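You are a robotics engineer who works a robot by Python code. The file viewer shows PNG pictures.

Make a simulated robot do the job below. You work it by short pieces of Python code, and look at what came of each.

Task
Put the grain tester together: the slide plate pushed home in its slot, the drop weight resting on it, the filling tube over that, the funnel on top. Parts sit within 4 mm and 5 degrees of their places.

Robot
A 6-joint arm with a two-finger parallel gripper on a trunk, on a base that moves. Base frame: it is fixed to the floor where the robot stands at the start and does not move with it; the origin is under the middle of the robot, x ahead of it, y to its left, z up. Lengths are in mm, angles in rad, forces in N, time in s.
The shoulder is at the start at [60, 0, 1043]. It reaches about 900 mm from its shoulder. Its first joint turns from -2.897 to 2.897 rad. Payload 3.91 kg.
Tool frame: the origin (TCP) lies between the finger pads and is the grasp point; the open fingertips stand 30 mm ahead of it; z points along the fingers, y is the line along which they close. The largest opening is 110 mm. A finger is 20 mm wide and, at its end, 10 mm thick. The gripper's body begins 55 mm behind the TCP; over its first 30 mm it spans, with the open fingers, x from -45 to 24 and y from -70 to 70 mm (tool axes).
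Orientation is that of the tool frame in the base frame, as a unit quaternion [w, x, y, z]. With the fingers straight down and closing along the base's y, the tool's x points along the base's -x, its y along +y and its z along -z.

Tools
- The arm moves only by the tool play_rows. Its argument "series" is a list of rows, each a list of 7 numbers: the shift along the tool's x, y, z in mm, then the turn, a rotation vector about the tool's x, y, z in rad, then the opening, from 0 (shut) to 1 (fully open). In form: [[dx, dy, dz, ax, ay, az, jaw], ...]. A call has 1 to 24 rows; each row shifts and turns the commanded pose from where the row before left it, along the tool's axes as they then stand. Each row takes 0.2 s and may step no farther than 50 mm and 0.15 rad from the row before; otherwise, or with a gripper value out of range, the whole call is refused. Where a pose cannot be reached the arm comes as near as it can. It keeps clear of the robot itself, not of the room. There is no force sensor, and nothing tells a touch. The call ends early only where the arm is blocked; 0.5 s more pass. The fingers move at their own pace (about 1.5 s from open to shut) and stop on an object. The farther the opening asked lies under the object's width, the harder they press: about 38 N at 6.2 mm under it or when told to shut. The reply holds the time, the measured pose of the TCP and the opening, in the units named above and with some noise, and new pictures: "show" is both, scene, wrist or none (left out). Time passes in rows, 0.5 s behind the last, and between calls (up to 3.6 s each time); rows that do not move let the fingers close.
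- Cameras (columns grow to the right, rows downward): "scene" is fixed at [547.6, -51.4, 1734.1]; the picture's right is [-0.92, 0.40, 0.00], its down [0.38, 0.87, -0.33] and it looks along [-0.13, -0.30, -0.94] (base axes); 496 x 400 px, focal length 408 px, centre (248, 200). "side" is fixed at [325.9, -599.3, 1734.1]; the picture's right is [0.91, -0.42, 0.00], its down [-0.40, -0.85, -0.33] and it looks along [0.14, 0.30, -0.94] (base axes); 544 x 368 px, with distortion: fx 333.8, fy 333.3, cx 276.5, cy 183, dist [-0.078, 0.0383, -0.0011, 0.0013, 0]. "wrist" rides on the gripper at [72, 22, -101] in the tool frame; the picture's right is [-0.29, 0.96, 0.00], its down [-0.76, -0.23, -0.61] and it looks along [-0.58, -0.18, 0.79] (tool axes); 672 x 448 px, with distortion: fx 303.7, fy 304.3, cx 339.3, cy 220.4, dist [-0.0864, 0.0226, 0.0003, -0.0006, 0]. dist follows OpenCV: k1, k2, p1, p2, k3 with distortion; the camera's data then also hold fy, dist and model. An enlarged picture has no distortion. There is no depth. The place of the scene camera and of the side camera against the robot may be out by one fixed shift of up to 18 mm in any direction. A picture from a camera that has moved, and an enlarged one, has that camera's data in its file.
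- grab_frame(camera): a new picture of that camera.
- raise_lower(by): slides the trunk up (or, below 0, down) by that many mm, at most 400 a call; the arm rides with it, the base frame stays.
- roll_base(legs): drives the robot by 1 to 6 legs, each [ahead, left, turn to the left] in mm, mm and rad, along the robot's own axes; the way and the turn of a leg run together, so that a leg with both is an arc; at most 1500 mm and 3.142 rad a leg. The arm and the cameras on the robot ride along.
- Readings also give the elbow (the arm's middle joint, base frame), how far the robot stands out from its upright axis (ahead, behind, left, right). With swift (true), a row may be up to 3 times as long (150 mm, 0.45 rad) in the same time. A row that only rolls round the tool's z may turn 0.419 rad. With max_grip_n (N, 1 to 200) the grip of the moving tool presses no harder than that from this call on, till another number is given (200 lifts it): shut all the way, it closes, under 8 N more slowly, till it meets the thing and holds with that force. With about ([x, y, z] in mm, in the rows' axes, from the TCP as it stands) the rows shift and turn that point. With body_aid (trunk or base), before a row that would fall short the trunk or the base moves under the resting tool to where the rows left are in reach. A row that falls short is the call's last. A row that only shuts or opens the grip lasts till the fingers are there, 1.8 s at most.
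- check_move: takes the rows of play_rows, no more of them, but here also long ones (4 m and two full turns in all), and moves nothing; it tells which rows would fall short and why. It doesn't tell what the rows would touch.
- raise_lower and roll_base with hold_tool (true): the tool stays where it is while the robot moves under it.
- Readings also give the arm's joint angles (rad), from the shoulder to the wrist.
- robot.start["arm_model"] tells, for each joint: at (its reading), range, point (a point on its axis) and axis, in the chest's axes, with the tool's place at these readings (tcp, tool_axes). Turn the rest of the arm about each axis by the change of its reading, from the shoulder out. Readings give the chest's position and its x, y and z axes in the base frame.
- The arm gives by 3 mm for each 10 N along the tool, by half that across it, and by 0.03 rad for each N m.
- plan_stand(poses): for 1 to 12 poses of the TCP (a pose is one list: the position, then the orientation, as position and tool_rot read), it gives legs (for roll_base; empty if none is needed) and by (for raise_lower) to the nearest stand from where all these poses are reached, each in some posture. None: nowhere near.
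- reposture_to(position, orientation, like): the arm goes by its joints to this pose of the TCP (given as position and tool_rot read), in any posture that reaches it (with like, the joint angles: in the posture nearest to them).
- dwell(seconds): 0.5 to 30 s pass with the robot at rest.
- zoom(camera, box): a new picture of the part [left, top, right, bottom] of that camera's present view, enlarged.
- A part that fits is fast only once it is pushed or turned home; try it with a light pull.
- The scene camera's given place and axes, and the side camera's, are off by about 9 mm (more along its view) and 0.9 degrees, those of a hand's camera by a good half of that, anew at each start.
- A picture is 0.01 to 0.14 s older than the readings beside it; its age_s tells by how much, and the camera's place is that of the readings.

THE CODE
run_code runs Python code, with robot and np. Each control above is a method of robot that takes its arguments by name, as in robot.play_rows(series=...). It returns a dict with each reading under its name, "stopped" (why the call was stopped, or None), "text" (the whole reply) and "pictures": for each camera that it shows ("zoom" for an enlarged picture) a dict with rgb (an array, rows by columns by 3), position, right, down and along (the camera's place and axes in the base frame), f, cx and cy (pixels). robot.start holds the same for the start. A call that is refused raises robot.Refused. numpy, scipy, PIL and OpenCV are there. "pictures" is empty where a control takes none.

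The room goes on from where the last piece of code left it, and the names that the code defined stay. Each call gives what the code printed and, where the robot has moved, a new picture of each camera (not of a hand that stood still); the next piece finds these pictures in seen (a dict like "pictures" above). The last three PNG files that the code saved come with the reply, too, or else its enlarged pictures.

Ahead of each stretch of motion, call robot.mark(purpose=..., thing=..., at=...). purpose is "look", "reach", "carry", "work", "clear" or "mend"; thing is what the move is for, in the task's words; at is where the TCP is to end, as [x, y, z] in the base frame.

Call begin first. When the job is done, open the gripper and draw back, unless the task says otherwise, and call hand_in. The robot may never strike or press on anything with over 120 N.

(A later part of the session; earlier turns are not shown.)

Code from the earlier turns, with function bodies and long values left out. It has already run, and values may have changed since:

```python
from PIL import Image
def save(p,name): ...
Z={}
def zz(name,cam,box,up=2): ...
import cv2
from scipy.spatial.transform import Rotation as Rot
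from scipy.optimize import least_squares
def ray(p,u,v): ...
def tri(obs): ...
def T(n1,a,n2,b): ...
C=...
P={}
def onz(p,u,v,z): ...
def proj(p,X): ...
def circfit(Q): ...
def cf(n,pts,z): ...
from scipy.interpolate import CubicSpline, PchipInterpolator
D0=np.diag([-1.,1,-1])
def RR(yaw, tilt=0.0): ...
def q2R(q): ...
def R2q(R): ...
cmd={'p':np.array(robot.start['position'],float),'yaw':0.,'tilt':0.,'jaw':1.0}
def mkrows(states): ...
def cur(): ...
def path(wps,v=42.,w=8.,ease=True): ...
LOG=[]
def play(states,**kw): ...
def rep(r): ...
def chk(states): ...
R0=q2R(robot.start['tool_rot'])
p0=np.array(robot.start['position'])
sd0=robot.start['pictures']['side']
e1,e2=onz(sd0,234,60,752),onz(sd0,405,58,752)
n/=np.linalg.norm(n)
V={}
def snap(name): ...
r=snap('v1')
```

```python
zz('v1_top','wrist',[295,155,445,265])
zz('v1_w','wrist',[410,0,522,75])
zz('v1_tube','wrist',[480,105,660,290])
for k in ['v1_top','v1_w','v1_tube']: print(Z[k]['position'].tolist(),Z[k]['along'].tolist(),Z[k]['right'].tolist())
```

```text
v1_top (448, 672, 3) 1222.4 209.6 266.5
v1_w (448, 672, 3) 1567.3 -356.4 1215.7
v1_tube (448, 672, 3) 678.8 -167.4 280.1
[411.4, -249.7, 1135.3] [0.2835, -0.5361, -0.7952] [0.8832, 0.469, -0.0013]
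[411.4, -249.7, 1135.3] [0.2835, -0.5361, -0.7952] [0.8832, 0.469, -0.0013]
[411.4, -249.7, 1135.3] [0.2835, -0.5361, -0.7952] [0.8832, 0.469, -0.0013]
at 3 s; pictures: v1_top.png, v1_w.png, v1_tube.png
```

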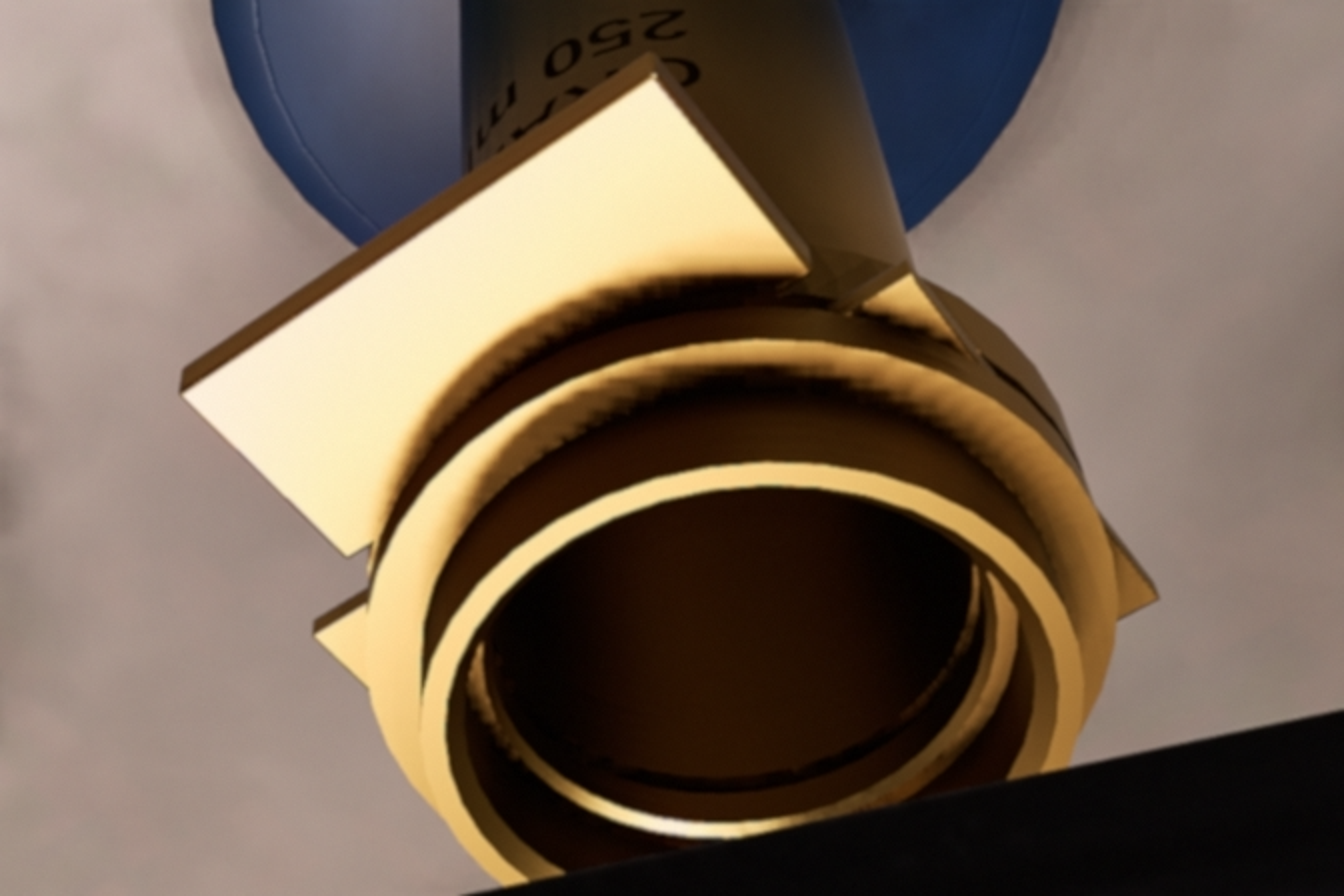

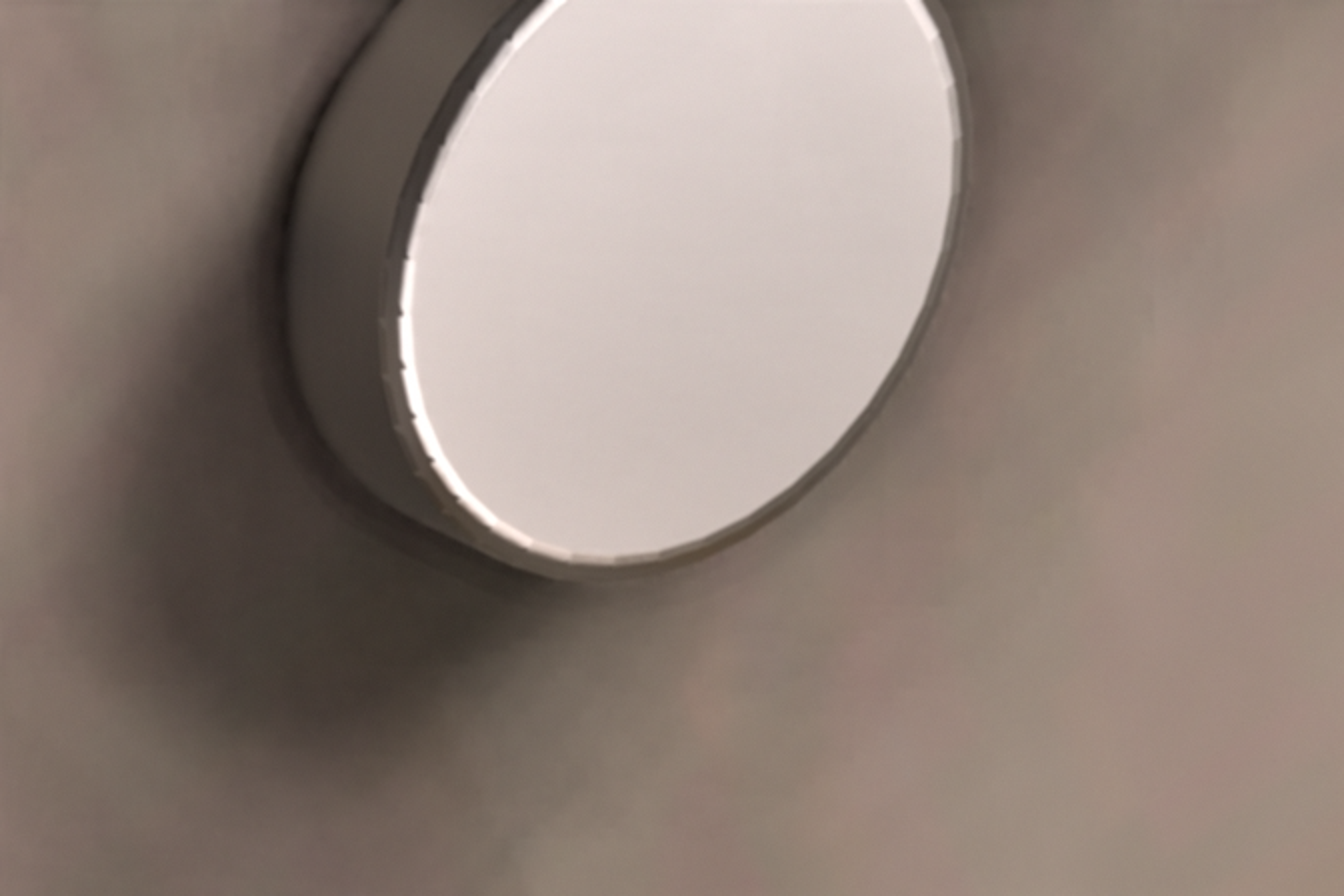

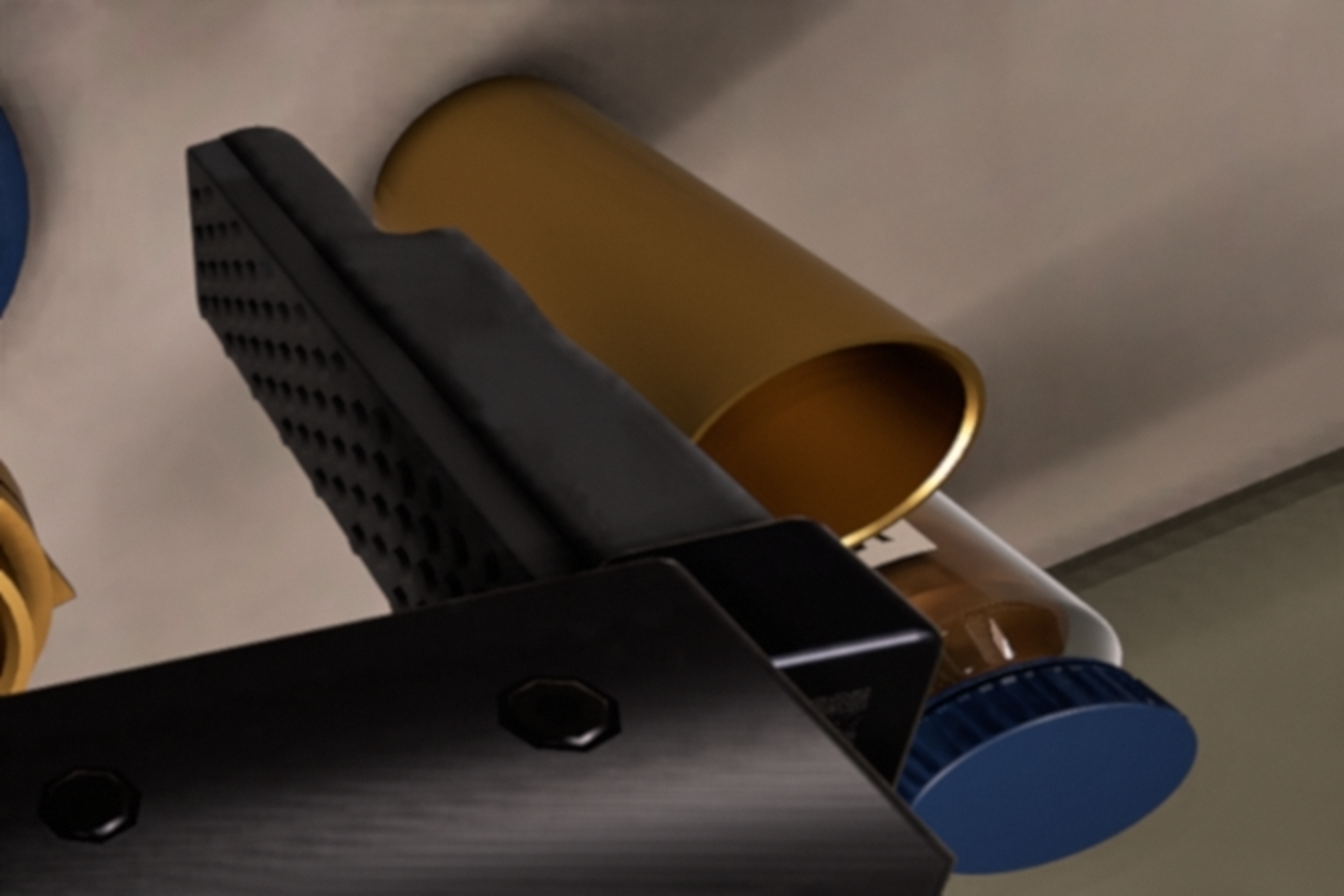

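```python
robot.mark(purpose='reach',thing='slide plate',at=[596,-42,788])
r=play(path([[525,-268,1030,-92,0,1]]))
r=snap('v2')
zz('v2_top','wrist',[235,150,395,280])
zz('v2_all','wrist',[200,0,672,280])
```

```text
t 4.6 pos [527.0, -266.7, 1030.3] cmd [ 525. -268. 1030.] err [2.  1.3 0.3] rot err(deg,base) [ 0.24 -0.09 -0.11] grip 110.2 trunk [-483.0, 107.0] q [0.522, 0.714, 0.0, 1.075, 0.002, 1.351, 1.084] base [2.1, 1.6, 0.002]
v2_top (448, 672, 3) 1034.6 420.4 242.6
v2_all (448, 672, 3) 399.4 193.7 329.1
at 5 s; pictures: scene, wrist, side, v2_top.png, v2_all.png
```

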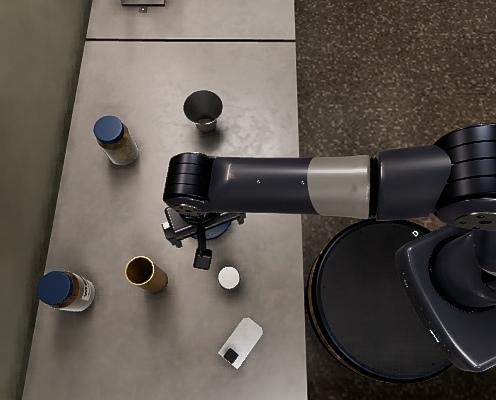

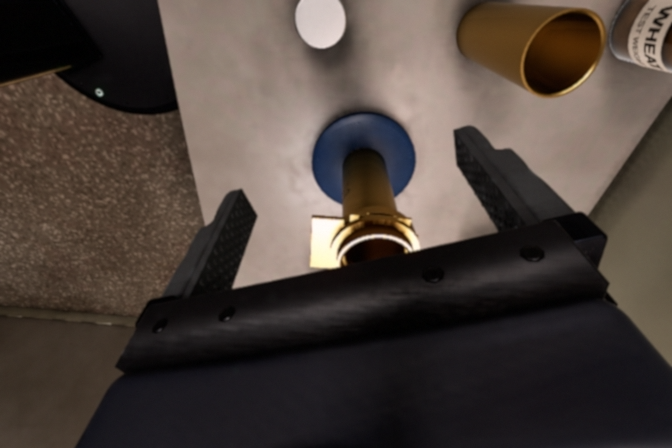

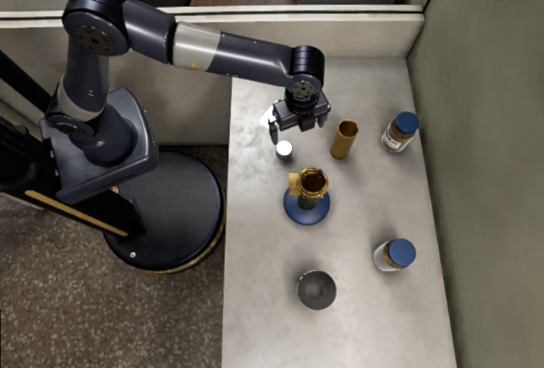

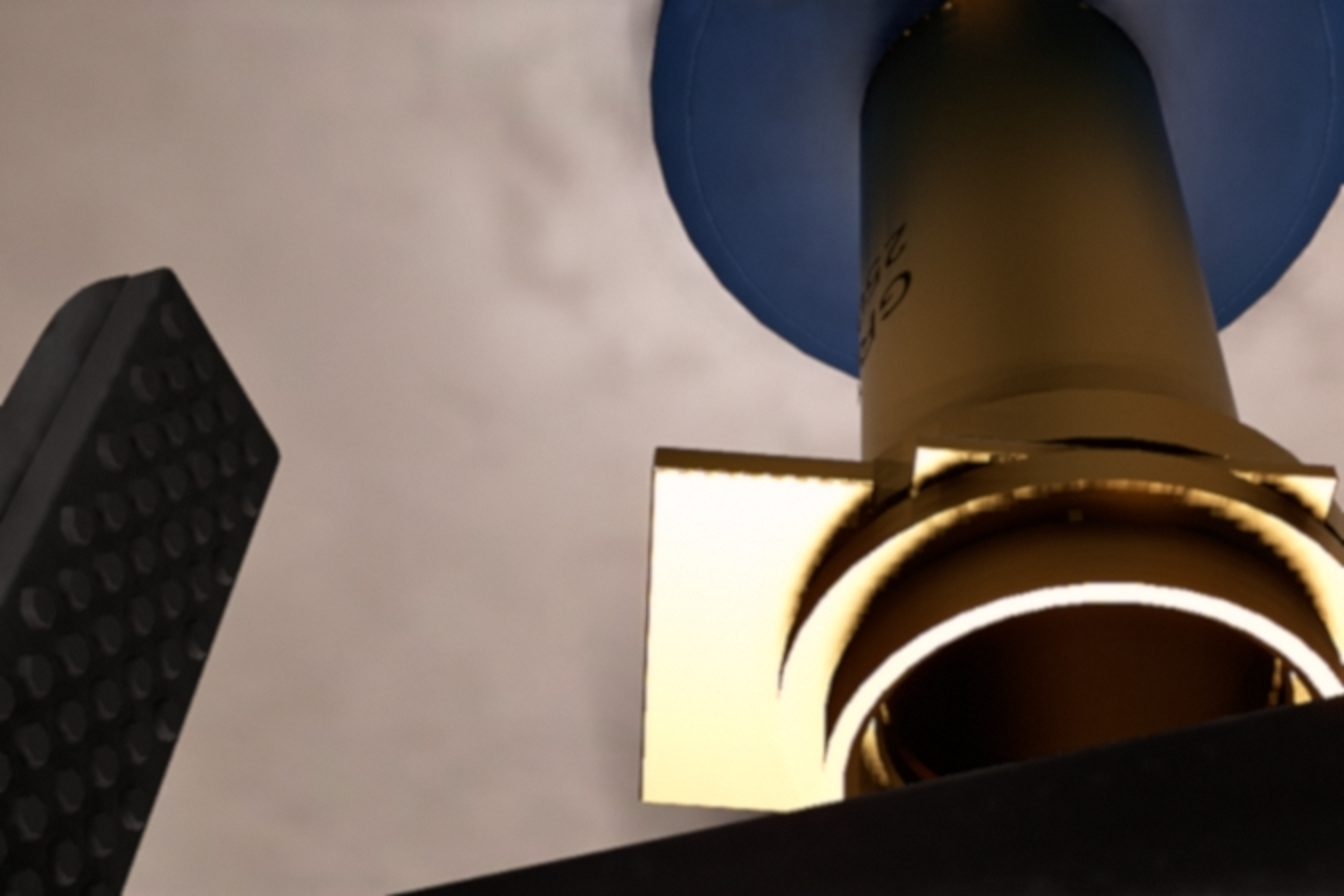

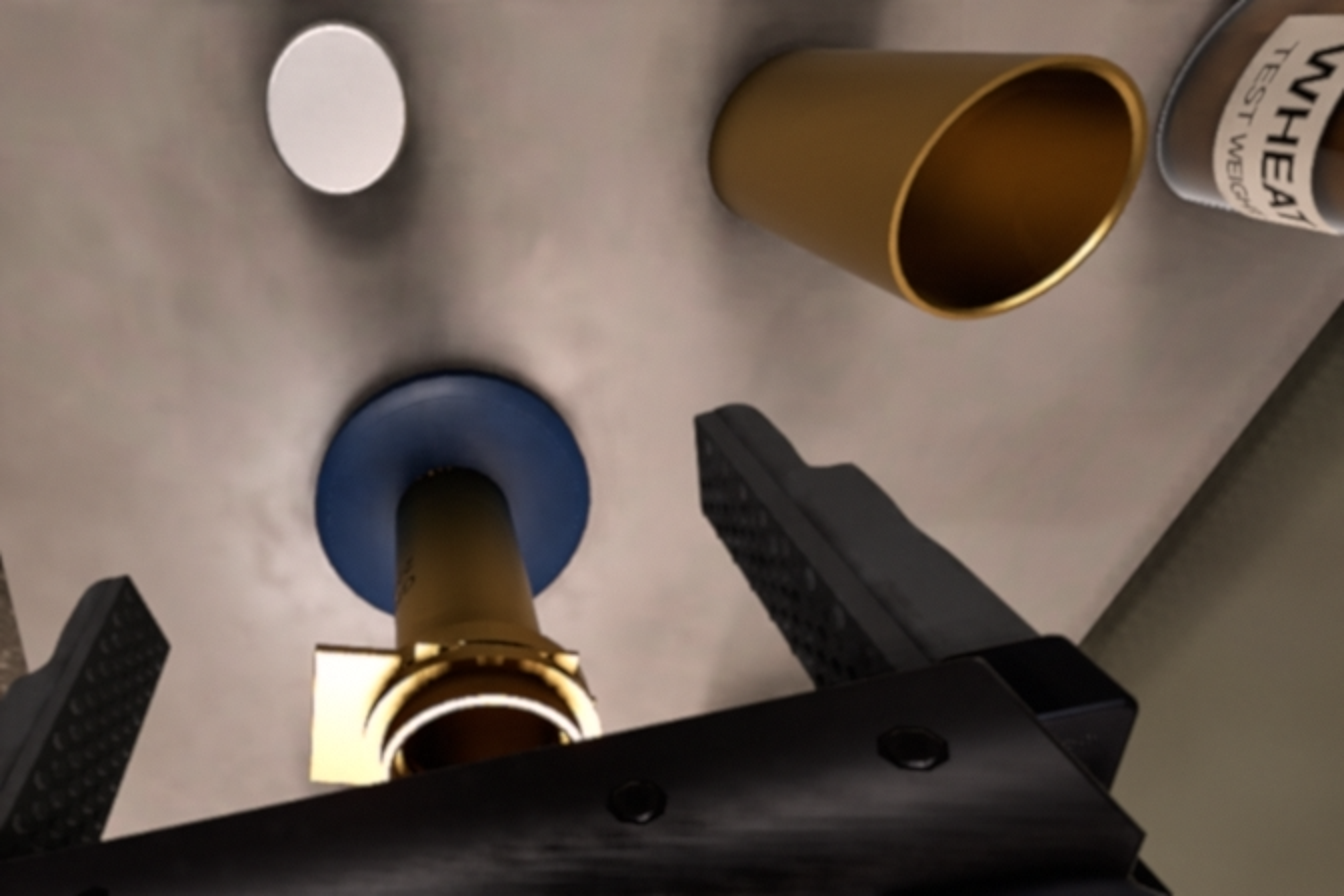

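```python
zz('v2_top2','wrist',[300,195,430,280])
zz('v2_w','wrist',[270,0,382,70])
zz('v2_tube','wrist',[450,0,620,110])
robot.mark(purpose='reach',thing='slide plate',at=[596,-42,788])
r=play(path([[570,-150,985,-122,0,1],[592,-55,900,-148,0,1]]))
r=snap('v3')
```

```text
v2_top2 (448, 672, 3) 1556.1 201.9 135.3
v2_w (448, 672, 3) 1739.9 415.3 1323.6
v2_tube (448, 672, 3) 1057.8 -395.0 838.3
t 6.9 pos [593.4, -55.5, 898.7] cmd [592. -55. 900.] err [ 1.4 -0.5 -1.3] rot err(deg,base) [0.08 0.14 0.05] grip 110.2 trunk [-483.0, 107.0] q [0.106, 0.874, 0.0, 1.223, 0.003, 1.047, 2.475] base [2.1, 1.6, 0.002]
at 7 s; pictures: scene, wrist, side, v2_top2.png, v2_w.png, v2_tube.png
```

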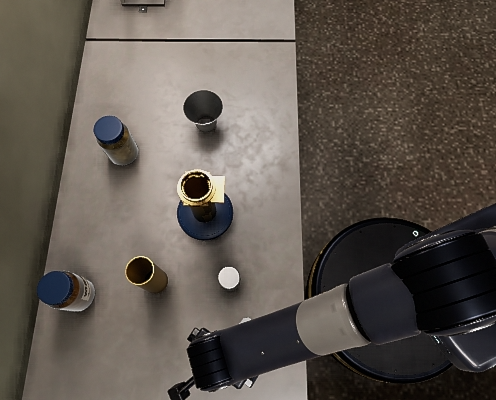

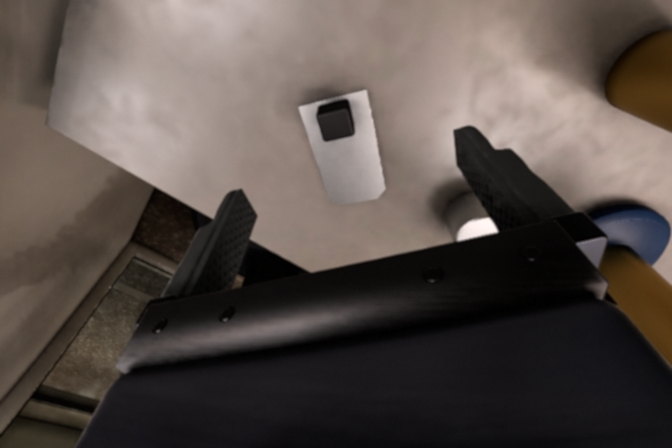

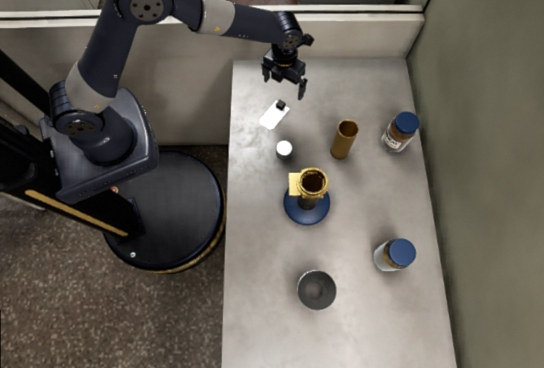

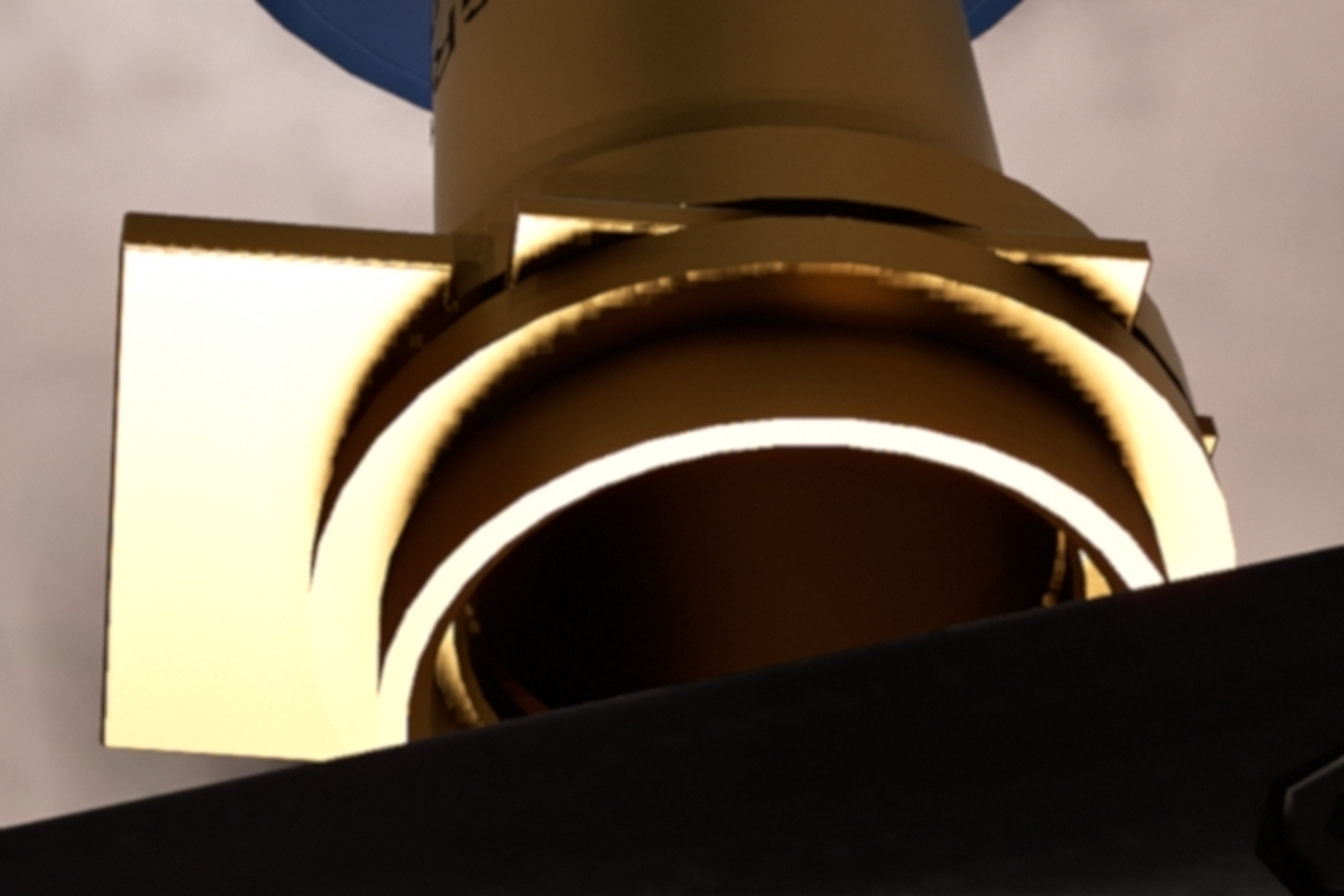

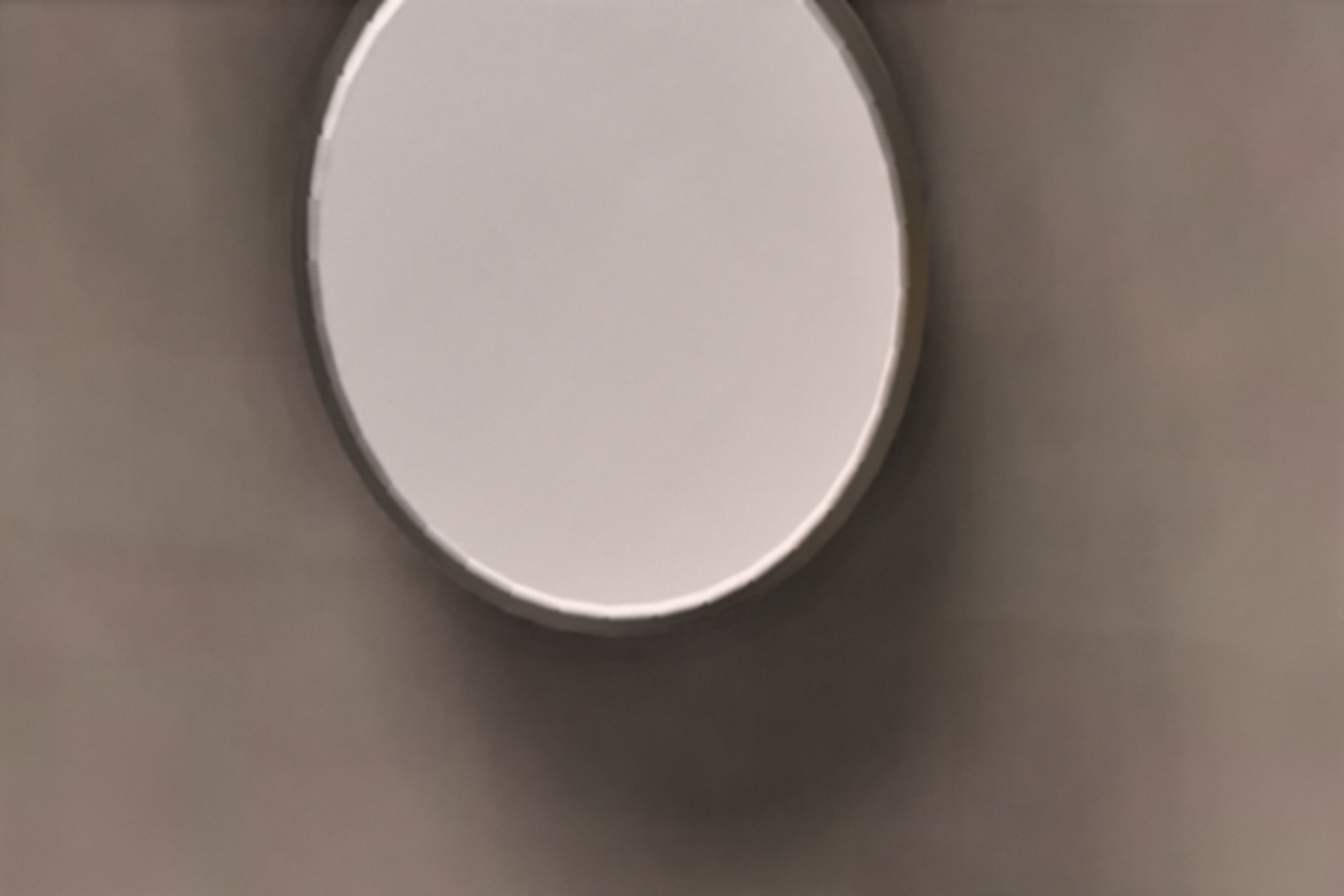

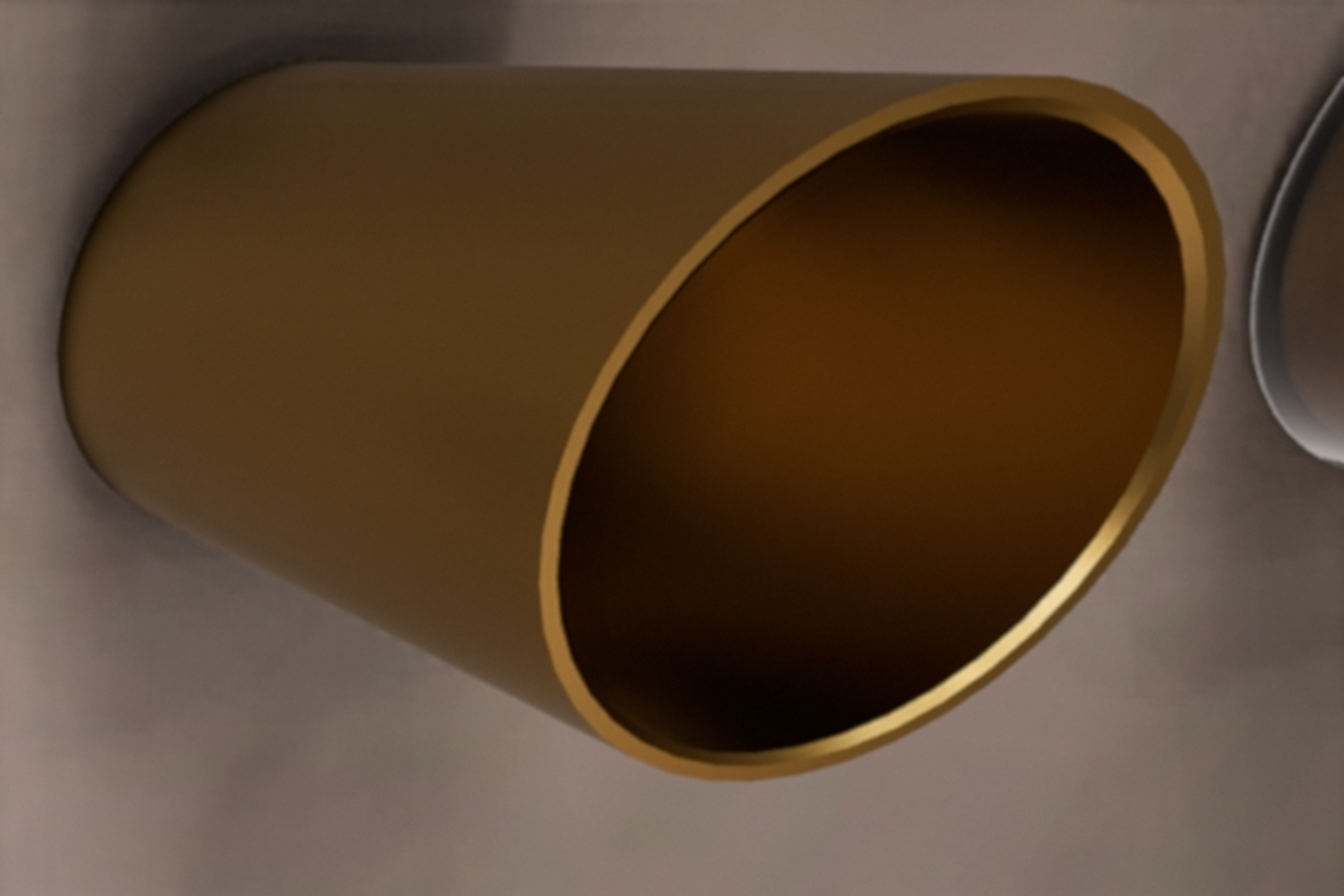

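```python
zz('v3_pl','wrist',[280,80,405,212])
zz('v3_w','wrist',[420,170,532,250])
zz('sd_g3','side',[245,45,336,135])
print(Z['v3_pl']['position'])
```

```text
v3_pl (448, 672, 3) 1008.5 324.8 475.8
v3_w (448, 672, 3) 1643.4 -425.1 282.5
sd_g3 (371, 544, 3) 1349.0 214.9 565.7
[ 664.6  -36.5 1000.5]
at 7 s; pictures: v3_pl.png, v3_w.png, sd_g3.png
```

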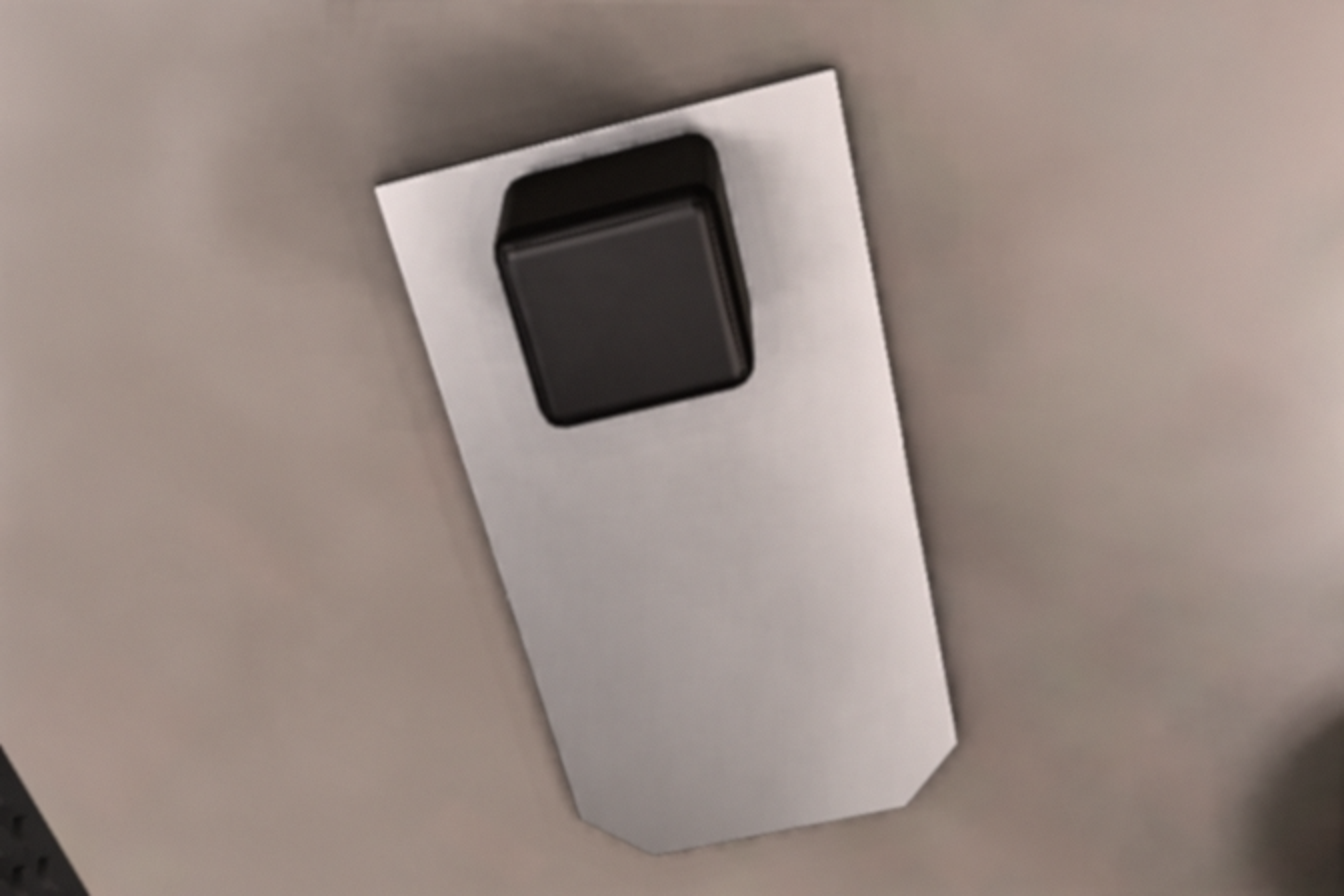

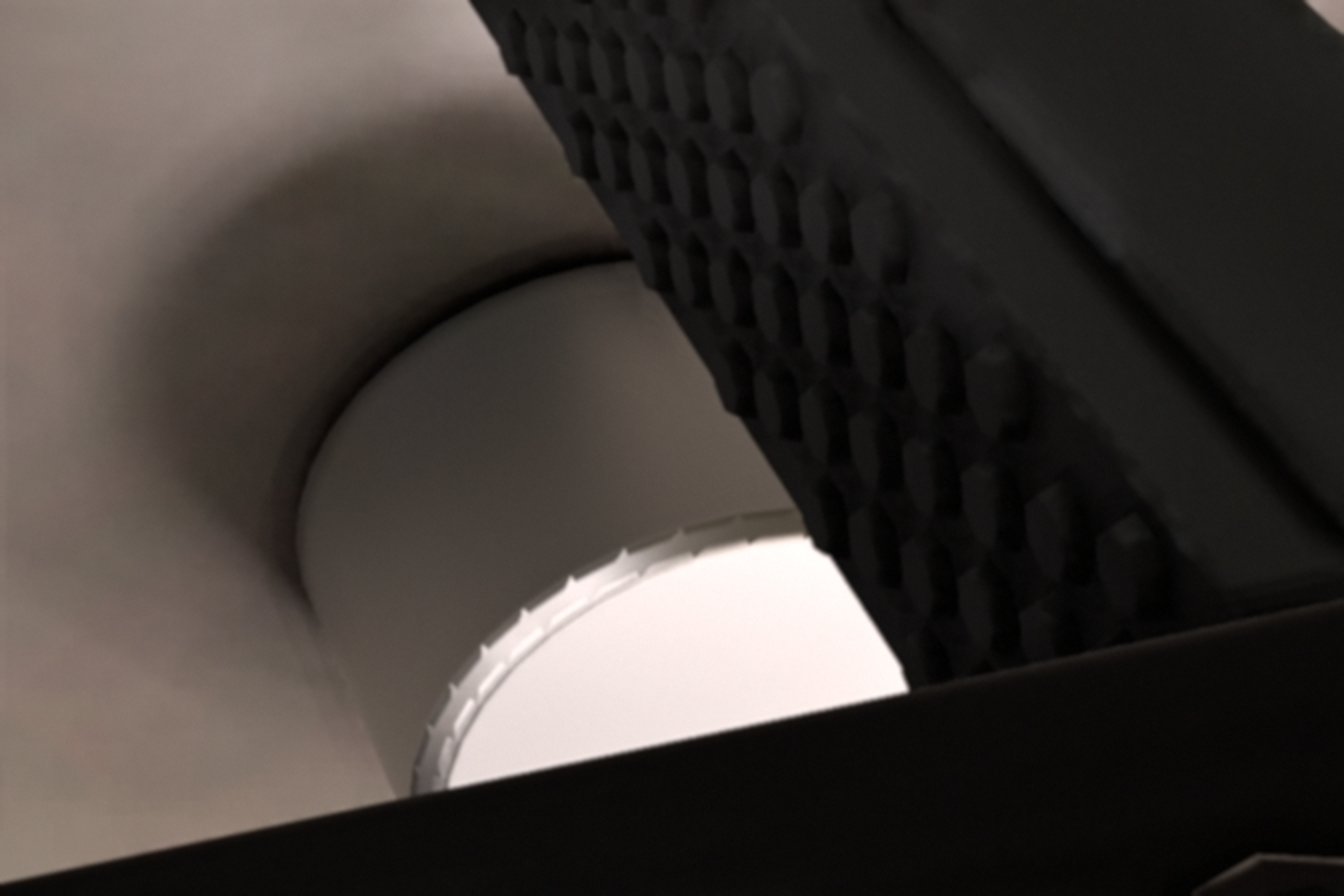

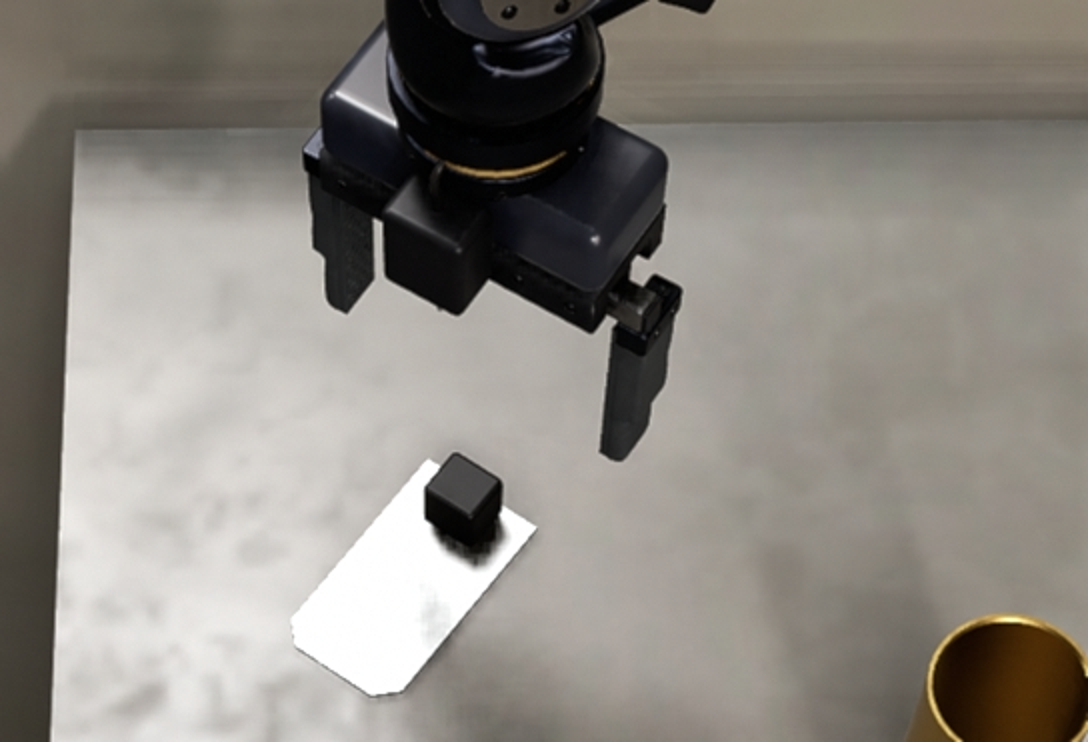

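```python
def camR(p): 
    M=np.array([p['right'],p['down'],p['along']],float).T
    U,_,Vt=np.linalg.svd(M);return U@Vt
for nm,r in [('w0a',robot.start),('v1_top',LOG[0]),('v2_top',LOG[1]),('v3_pl',LOG[2])]:
    R=q2R(r['tool_rot']);p=Z[nm]
    print(nm,R.T@(p['position']-np.array(r['position'])),np.round(R.T@camR(p),4).tolist(), r['tool_rot'])
```

```text
w0a [ 71.3  21.5 -99.8] [[-0.2905, -0.7599, -0.5816], [0.9569, -0.2303, -0.177], [0.0005, -0.6079, 0.794]] [0.0, 0.0, 1.0, 0.0]
v1_top [  70.69   20.75 -100.69] [[-0.2924, -0.7595, -0.5811], [0.9563, -0.2322, -0.1777], [0.0, -0.6077, 0.7942]] [-0.001, 0.383, 0.924, 0.0]
v2_top [  69.31   20.12 -100.78] [[-0.2894, -0.7583, -0.5842], [0.9572, -0.2291, -0.1767], [0.0002, -0.6104, 0.7921]] [-0.001, 0.72, 0.694, 0.002]
v3_pl [  70.29   21.42 -101.95] [[-0.2907, -0.7595, -0.5819], [0.9568, -0.2289, -0.1792], [0.0029, -0.6089, 0.7932]] [-0.001, 0.961, 0.276, -0.001]
at 7 s; pictures: none, as the robot has not moved
```

```python
MT=np.array([71.7,21.8,-101.]);MR=camR({'right':[-0.2905,0.9569,0],'down':[-0.7599,-0.2307,-0.6077],'along':[-0.5815,-0.1765,0.7942]})
def toolpose(p):
    R=camR(p)@MR.T;return np.array(p['position'])-R@MT,R
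def yawof(R): return np.degrees(np.arctan2(-R[1,0],-R[0,0]))
for nm in ['w0a','v1_top','v2_top','v3_pl']:
    p,R=toolpose(Z[nm]);print(nm,p,yawof(R),np.degrees(R[:2,2]))
PR={}
def par(n,v,s): PR[n]=(np.atleast_1d(np.array(v,float)),np.atleast_1d(np.array(s,float))*np.ones(np.size(v)))
par('scene',np.zeros(6),[10,10,12,.012,.012,.012]);par('side',np.zeros(6),[10,10,12,.012,.012,.012]);par('wrist',np.zeros(6),[3,3,3.5,.007,.007,.007])
par('fing',[10,55.1,30],[1,.7,.7])
par('T',[526,-379,-24.2,924],50) # x,y,heading,ledge z
par('Tg',[58.5,30.3,26.5,38.5,3,34.6,32,20,40.7,9],20) # ledge x, ledge hw, cheek x, cheek y, cheek dz, collar ro, collar ri, collar dz, disc r, disc dz
par('PL',[608,-36,-151,754],50);par('PLg',[104,28,9,9],20)
par('W',[534,-200,790,24.5],50);par('U',[699,-269,900,29.3],50);par('F',[429,-622,824,51],50)
VIEW={}  # picture -> view id
def viewof(n):
    if n.startswith('sc_'):return 'scene'
    if n.startswith('sd_'):return 'side'
    return n.split('_')[0] if '_' in n else n[:2]
def toolv(x,v):
    p,R=toolpose(Z[VIEW[v]]);d=x['p_'+v];return p+d[:3],Rot.from_rotvec(d[3:]).as_matrix()@R
def addview(v,pic): VIEW[v]=pic;par('p_'+v,np.zeros(6),[.4,.4,.4,.001,.001,.001])
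for v,pic in [('w0','w0a'),('v1','v1_top'),('v2','v2_top'),('v3','v3_pl')]: addview(v,pic)
def cam(x,n):
    p=Z[n];v=viewof(n)
    if v in('scene','side'):
        d=x[v];R=Rot.from_rotvec(d[3:]).as_matrix()@camR(p);o=np.array(p['position'])+d[:3]
    else:
        tp,tR=toolv(x,v) if v in VIEW else toolpose(p);d=x['wrist'];o=tp+tR@(MT+d[:3]);R=tR@Rot.from_rotvec(d[3:]).as_matrix()@MR
    q={'position':o,'right':R[:,0],'down':R[:,1],'along':R[:,2],'f':p['f'],'cx':p['cx'],'cy':p['cy']}
    if p.get('dist') is not None:q['dist']=p['dist']
    if 'fy' in p:q['fy']=p['fy']
    return q
def loc(fr,a,b,c=0):
    h=np.radians(fr[2]);return np.array([fr[0]+a*np.cos(h)-b*np.sin(h),fr[1]+a*np.sin(h)+b*np.cos(h),fr[3]+c])
def pt(x,n):
    if callable(n):return n(x)
    if isinstance(n,tuple):
        v,sa,sb=n;p,R=toolv(x,v);f=x['fing'];return p+R@np.array([sa*f[0],sb*f[1],f[2]])
    g=x['Tg'];t=x['T'];L,hw,ca,cb=x['PLg'];pl=x['PL']
    return {'ledge1':lambda:loc(t,-g[0],-g[1]),'ledge2':lambda:loc(t,-g[0],g[1]),
     'c1':lambda:loc(t,-g[2],-g[3],g[4]),'c2':lambda:loc(t,-g[2],g[3],g[4]),'c3':lambda:loc(t,g[2],-g[3],g[4]),'c4':lambda:loc(t,g[2],g[3],g[4]),
     'pl_b1':lambda:loc(pl,0,hw),'pl_b2':lambda:loc(pl,0,-hw),'pl_s1':lambda:loc(pl,L-ca,hw),'pl_s2':lambda:loc(pl,L-ca,-hw),'pl_f1':lambda:loc(pl,L,hw-cb),'pl_f2':lambda:loc(pl,L,-hw+cb)}[n]()
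def circ(x,n):
    if callable(n):return n(x)
    g=x['Tg'];t=x['T']
    if n=='col_o':return np.array([t[0],t[1],t[3]+g[7],g[5]])
    if n=='col_i':return np.array([t[0],t[1],t[3]+g[7],g[6]])
    if n=='disc':return np.array([t[0],t[1],t[3]+g[9],g[8]])
    return x[n]
OP=[];OC=[]
for k,v in C.items():
    if k in('knob','wt','tube','fun'):continue
    OP+=[(v[0],k,v[1],1.5),(v[2],k,v[3],1.5)]
OP+=[('v1_top',k,u,2) for k,u in dict(ledge2=(654,76),ledge1=(182,393),c2=(912,273),c1=(314,633),c4=(1158,598)).items()]
OP+=[('v2_top2',k,u,2.5) for k,u in dict(ledge2=(123,245),ledge1=(105,745),c2=(519,213),c4=(1150,260)).items()]
OP+=[('v3_pl',k,u,2) for k,u in dict(pl_b2=(375,188),pl_b1=(834,69),pl_s1=(957,743),pl_f1=(905,806),pl_f2=(656,855),pl_s2=(581,818)).items()]
OP+=[('w0a',('w0',1,-1),(753,110),3),('w0a',('w0',-1,-1),(840,258),3),('w0b',('w0',1,1),(279,141),3),('w0b',('w0',-1,1),(294,330),3)]
OP+=[('sc_g',('w0',-1,1),(439,700),4),('sc_g',('w0',-1,-1),(245,374),4),('sd_g3',('v3',-1,1),(600,452),3),('sd_g3',('v3',-1,-1),(346,312),3),('sd_g3',('v3',1,-1),(374,280),3)]
OC+=[('v1_top','col_o',[(780,461),(600,506),(480,586),(423,700),(1000,530),(1083,680),(450,820)],3),
('v1_top','col_i',[(780,487),(520,581),(447,720),(980,548),(1057,690)],3),
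('v1_top','disc',[(770,339),(560,385),(420,495),(368,640),(950,372),(1080,490),(1116,600)],3),
('v2_top2','col_o',[(820,418),(600,460),(450,560),(383,680),(1000,452),(1150,560)],3),
('v2_top2','disc',[(820,262),(600,296),(430,390),(315,570),(1000,296),(1150,400),(1235,550)],3),
('sc_top','col_i',[(246,362),(440,192),(611,360),(430,530)],2),('sd_top','col_i',[(384,315),(535,172),(690,315),(540,458)],2),
('sc_tube','U',[(245,380),(430,194),(587,345),(400,536)],2),('sd_tube','U',[(449,250),(565,146),(699,262),(585,366)],2),
('v2_tube','U',[(539,585),(740,780),(1225,270),(1040,76),(720,222),(1050,630)],3),
('v1_tube','U',[(985,400),(900,335),(750,389),(900,516)],3),
('sc_w','W',[(341,390),(465,263),(590,390),(465,517)],2),('sd_plate','W',[(503,548),(580,477),(656,548),(580,616)],2),
('v1_w','W',[(399,330),(620,563),(960,130),(800,480),(470,97)],4),('v2_w','W',[(308,240),(620,617),(906,280),(430,530),(800,548)],4),
('sc_fun','F',[(254,330),(500,121),(727,318),(485,532)],2),('sd_fun','F',[(301,375),(522,144),(768,395),(545,635)],2)]
X={}
def cres(c,cc,uv):
    th=np.linspace(0,2*np.pi,361);Q=proj(c,np.c_[cc[0]+cc[3]*np.cos(th),cc[1]+cc[3]*np.sin(th),np.full(361,cc[2])])*2
    uv=np.array(uv,float);mid=(Q[1:]+Q[:-1])/2;t=np.diff(Q,axis=0);t/=np.linalg.norm(t,axis=1)[:,None]
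    i=np.argmin(((uv[:,None]-mid[None])**2).sum(2),1);d=uv-mid[i];return d[:,0]*t[i,1]-d[:,1]*t[i,0]
EXTRA=[]
def solve(verbose=True):
    names=list(PR);idx=np.cumsum([0]+[len(PR[n][0]) for n in names])
    m=np.concatenate([PR[n][0] for n in names]);s=np.concatenate([PR[n][1] for n in names])
    z0=(np.concatenate([X.get(n,PR[n][0]) for n in names])-m)/s
    un=lambda z:{n:(m+z*s)[idx[i]:idx[i+1]] for i,n in enumerate(names)}
    def res(z,vb=False):
        x=un(z);o=[z];cs={}
        def cm(n):
            if n not in cs:cs[n]=cam(x,n)
            return cs[n]
        for n,k,u,sg in OP:
            e=proj(cm(n),pt(x,k))[0]*2-u;o.append(e/sg)
            if vb and np.abs(e/sg).max()>1.5:print(' ',n,k,e)
        for n,k,u,sg in OC:
            e=cres(cm(n),circ(x,k),u);o.append(e/sg)
            if vb and np.abs(e/sg).max()>1.5:print(' ',n,k,e if len(e)<10 else ('rms',e.std().round(2),'mean',e.mean().round(2)))
        for f in EXTRA:o.append(np.atleast_1d(f(x)))
        return np.concatenate(o)
    r=least_squares(res,z0,loss='soft_l1',f_scale=2.,diff_step=None,max_nfev=30)
    X.update(un(r.x));cov=np.linalg.inv(r.jac.T@r.jac);sd=np.sqrt(np.diag(cov))*s
    res(r.x,verbose);print('cost',r.cost,len(r.fun))
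    for i,n in enumerate(names):
        k=np.array([1,1,1,57.3,57.3,57.3]) if(n in('scene','side','wrist') or n.startswith('p_')) else 1
        if verbose:print(n,X[n]*k,'+-',sd[idx[i]:idx[i+1]]*k)
solve()
```

```text
w0a [ 163.01 -393.66 1056.32] 0.0008860158151948907 [ 0.01 -0.03]
v1_top [ 446.33 -315.82 1034.18] -45.14424705687717 [-0.11  0.04]
v2_top [ 525.19 -269.37 1030.32] -92.03969535795079 [0.01 0.06]
v3_pl [591.78 -55.67 899.77] -147.96288697219595 [-0.27  0.22]
  v1_top col_o [-2.22  5.26  0.25 -0.87 -1.61  0.64  2.75]
  v1_top disc [-0.93 -1.67 -1.96  0.39 -4.57  3.25  0.47]
  v2_top2 disc [-0.28  0.76  0.63 -1.14  0.65  9.4  -2.66]
  v1_tube U [-0.18  1.93  4.85  3.45]
cost 33.506051939193014 259
scene [-10.52  -8.73   1.83   0.02  -0.21  -0.26] +- [2.64 2.57 1.44 0.16 0.16 0.1 ]
side [ -5.12  -0.32 -10.81   0.22   0.28  -0.05] +- [2.01 2.03 2.37 0.13 0.15 0.1 ]
wrist [ 3.9  -1.29 -6.95  0.4  -0.12  0.32] +- [0.53 0.44 0.92 0.11 0.13 0.11]
fing [ 9.64 55.92 30.19] +- [0.16 0.27 0.7 ]
T [ 515.23 -383.03  -24.35  933.89] +- [0.39 0.49 0.12 1.07]
Tg [57.66 29.59 25.9  37.84  2.75 33.85 31.26 21.05 39.74  8.8 ] +- [0.17 0.12 0.1  0.12 0.27 0.14 0.13 0.29 0.16 0.34]
PL [ 597.67  -43.02 -151.11  760.51] +- [0.48 0.5  0.13 1.15]
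PLg [102.66  27.91   8.81   8.93] +- [0.27 0.11 0.21 0.17]
W [ 523.75 -206.03  798.54   24.11] +- [0.41 0.41 1.27 0.12]
U [ 685.37 -274.75  908.77   28.91] +- [0.56 0.47 1.22 0.11]
F [ 418.94 -618.52  842.94   49.84] +- [0.82 1.08 1.88 0.21]
p_w0 [ 0.04 -0.05  0.02 -0.   -0.   -0.  ] +- [0.39 0.38 0.39 0.06 0.06 0.06]
p_v1 [-0.21 -0.12  0.19 -0.02 -0.01  0.01] +- [0.35 0.32 0.33 0.06 0.05 0.05]
p_v2 [ 0.51  0.32 -0.14  0.03 -0.02 -0.03] +- [0.36 0.33 0.33 0.06 0.05 0.05]
p_v3 [-0.24 -0.12 -0.05 -0.    0.01  0.  ] +- [0.39 0.38 0.38 0.06 0.06 0.05]
at 7 s; pictures: none, as the robot has not moved
```

```python
def TT(*obs): return tri([(cam(X,n),u/2,v/2) for n,(u,v) in obs])
kn,e=TT(('sc_plate',(371,549)),('sd_plate',(546,113)),('v3_pl',(625,315)));print(kn,e)
def tolocal(fr,p):
    h=np.radians(fr[2]);d=np.array(p)-[fr[0],fr[1],fr[3]];return np.array([d[0]*np.cos(h)+d[1]*np.sin(h),-d[0]*np.sin(h)+d[1]*np.cos(h),d[2]])
print(tolocal(X['PL'],kn))
def OZ(n,u,v,z): return onz(cam(X,n),u/2,v/2,z)
for u in [(600,155),(520,330),(650,403),(735,240)]: print(u,tolocal(X['PL'],OZ('v3_pl',*u,X['PL'][3])),tolocal(X['PL'],OZ('v3_pl',*u,kn[2]-2)))
for u in [(320,500),(420,497),(428,592),(330,600)]: print(u,tolocal(X['PL'],OZ('sc_plate',*u,kn[2]-2)))
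def overlay(n,lines,name=None,up=2,gain=1.0):
    im=Z[n]['rgb'].astype(float);im=(255*(im/255)**gain).astype(np.uint8)
    im=cv2.resize(im,None,fx=up,fy=up,interpolation=cv2.INTER_CUBIC);c=cam(X,n)
    for L,col in lines:
        Q=proj(c,np.array(L))*up-0.5
        cv2.polylines(im,[np.round(Q*16).astype(np.int32)],False,col,1,cv2.LINE_AA,4)
    Image.fromarray(im).save((name or n+'_o')+'.png')
def ring(cc,n=90):
    th=np.linspace(0,2*np.pi,n);return np.c_[cc[0]+cc[3]*np.cos(th),cc[1]+cc[3]*np.sin(th),np.full(n,cc[2])]
t=X['T'];g=X['Tg']
def tr(dz,r): return ring([t[0],t[1],t[3]+dz,r])
Ls=[(tr(g[7],g[5]),(255,0,0)),(tr(g[7],g[6]),(255,0,0)),(tr(g[9],g[8]),(0,255,0)),(tr(g[4],g[8]),(0,255,255)),(tr(g[9],30),(255,0,255)),(tr(g[9],27),(255,0,255)),(tr(0,26.5),(80,80,255))]
overlay('v1_top',Ls,gain=.6);overlay('sc_top',Ls,gain=.6)
```

```text
[585.6  -49.75 784.17] [0.2, 0.2, 0.1]
[13.82  0.06 23.66]
(600, 155) [ 2.73 -0.76  0.  ] [-3.24  1.51 21.66]
(520, 330) [ 20.84 -15.96   0.  ] [ 13.28 -12.35  21.66]
(650, 403) [34.   -2.47  0.  ] [25.28 -0.05 21.66]
(735, 240) [16.35 12.6   0.  ] [ 9.19 13.7  21.66]
(320, 500) [14.84 12.69 21.66]
(420, 497) [26.41 -1.58 21.66]
(428, 592) [ 14.48 -12.75  21.66]
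(330, 600) [ 2.54  0.61 21.66]
at 7 s; pictures: v1_top_o.png, sc_top_o.png
```

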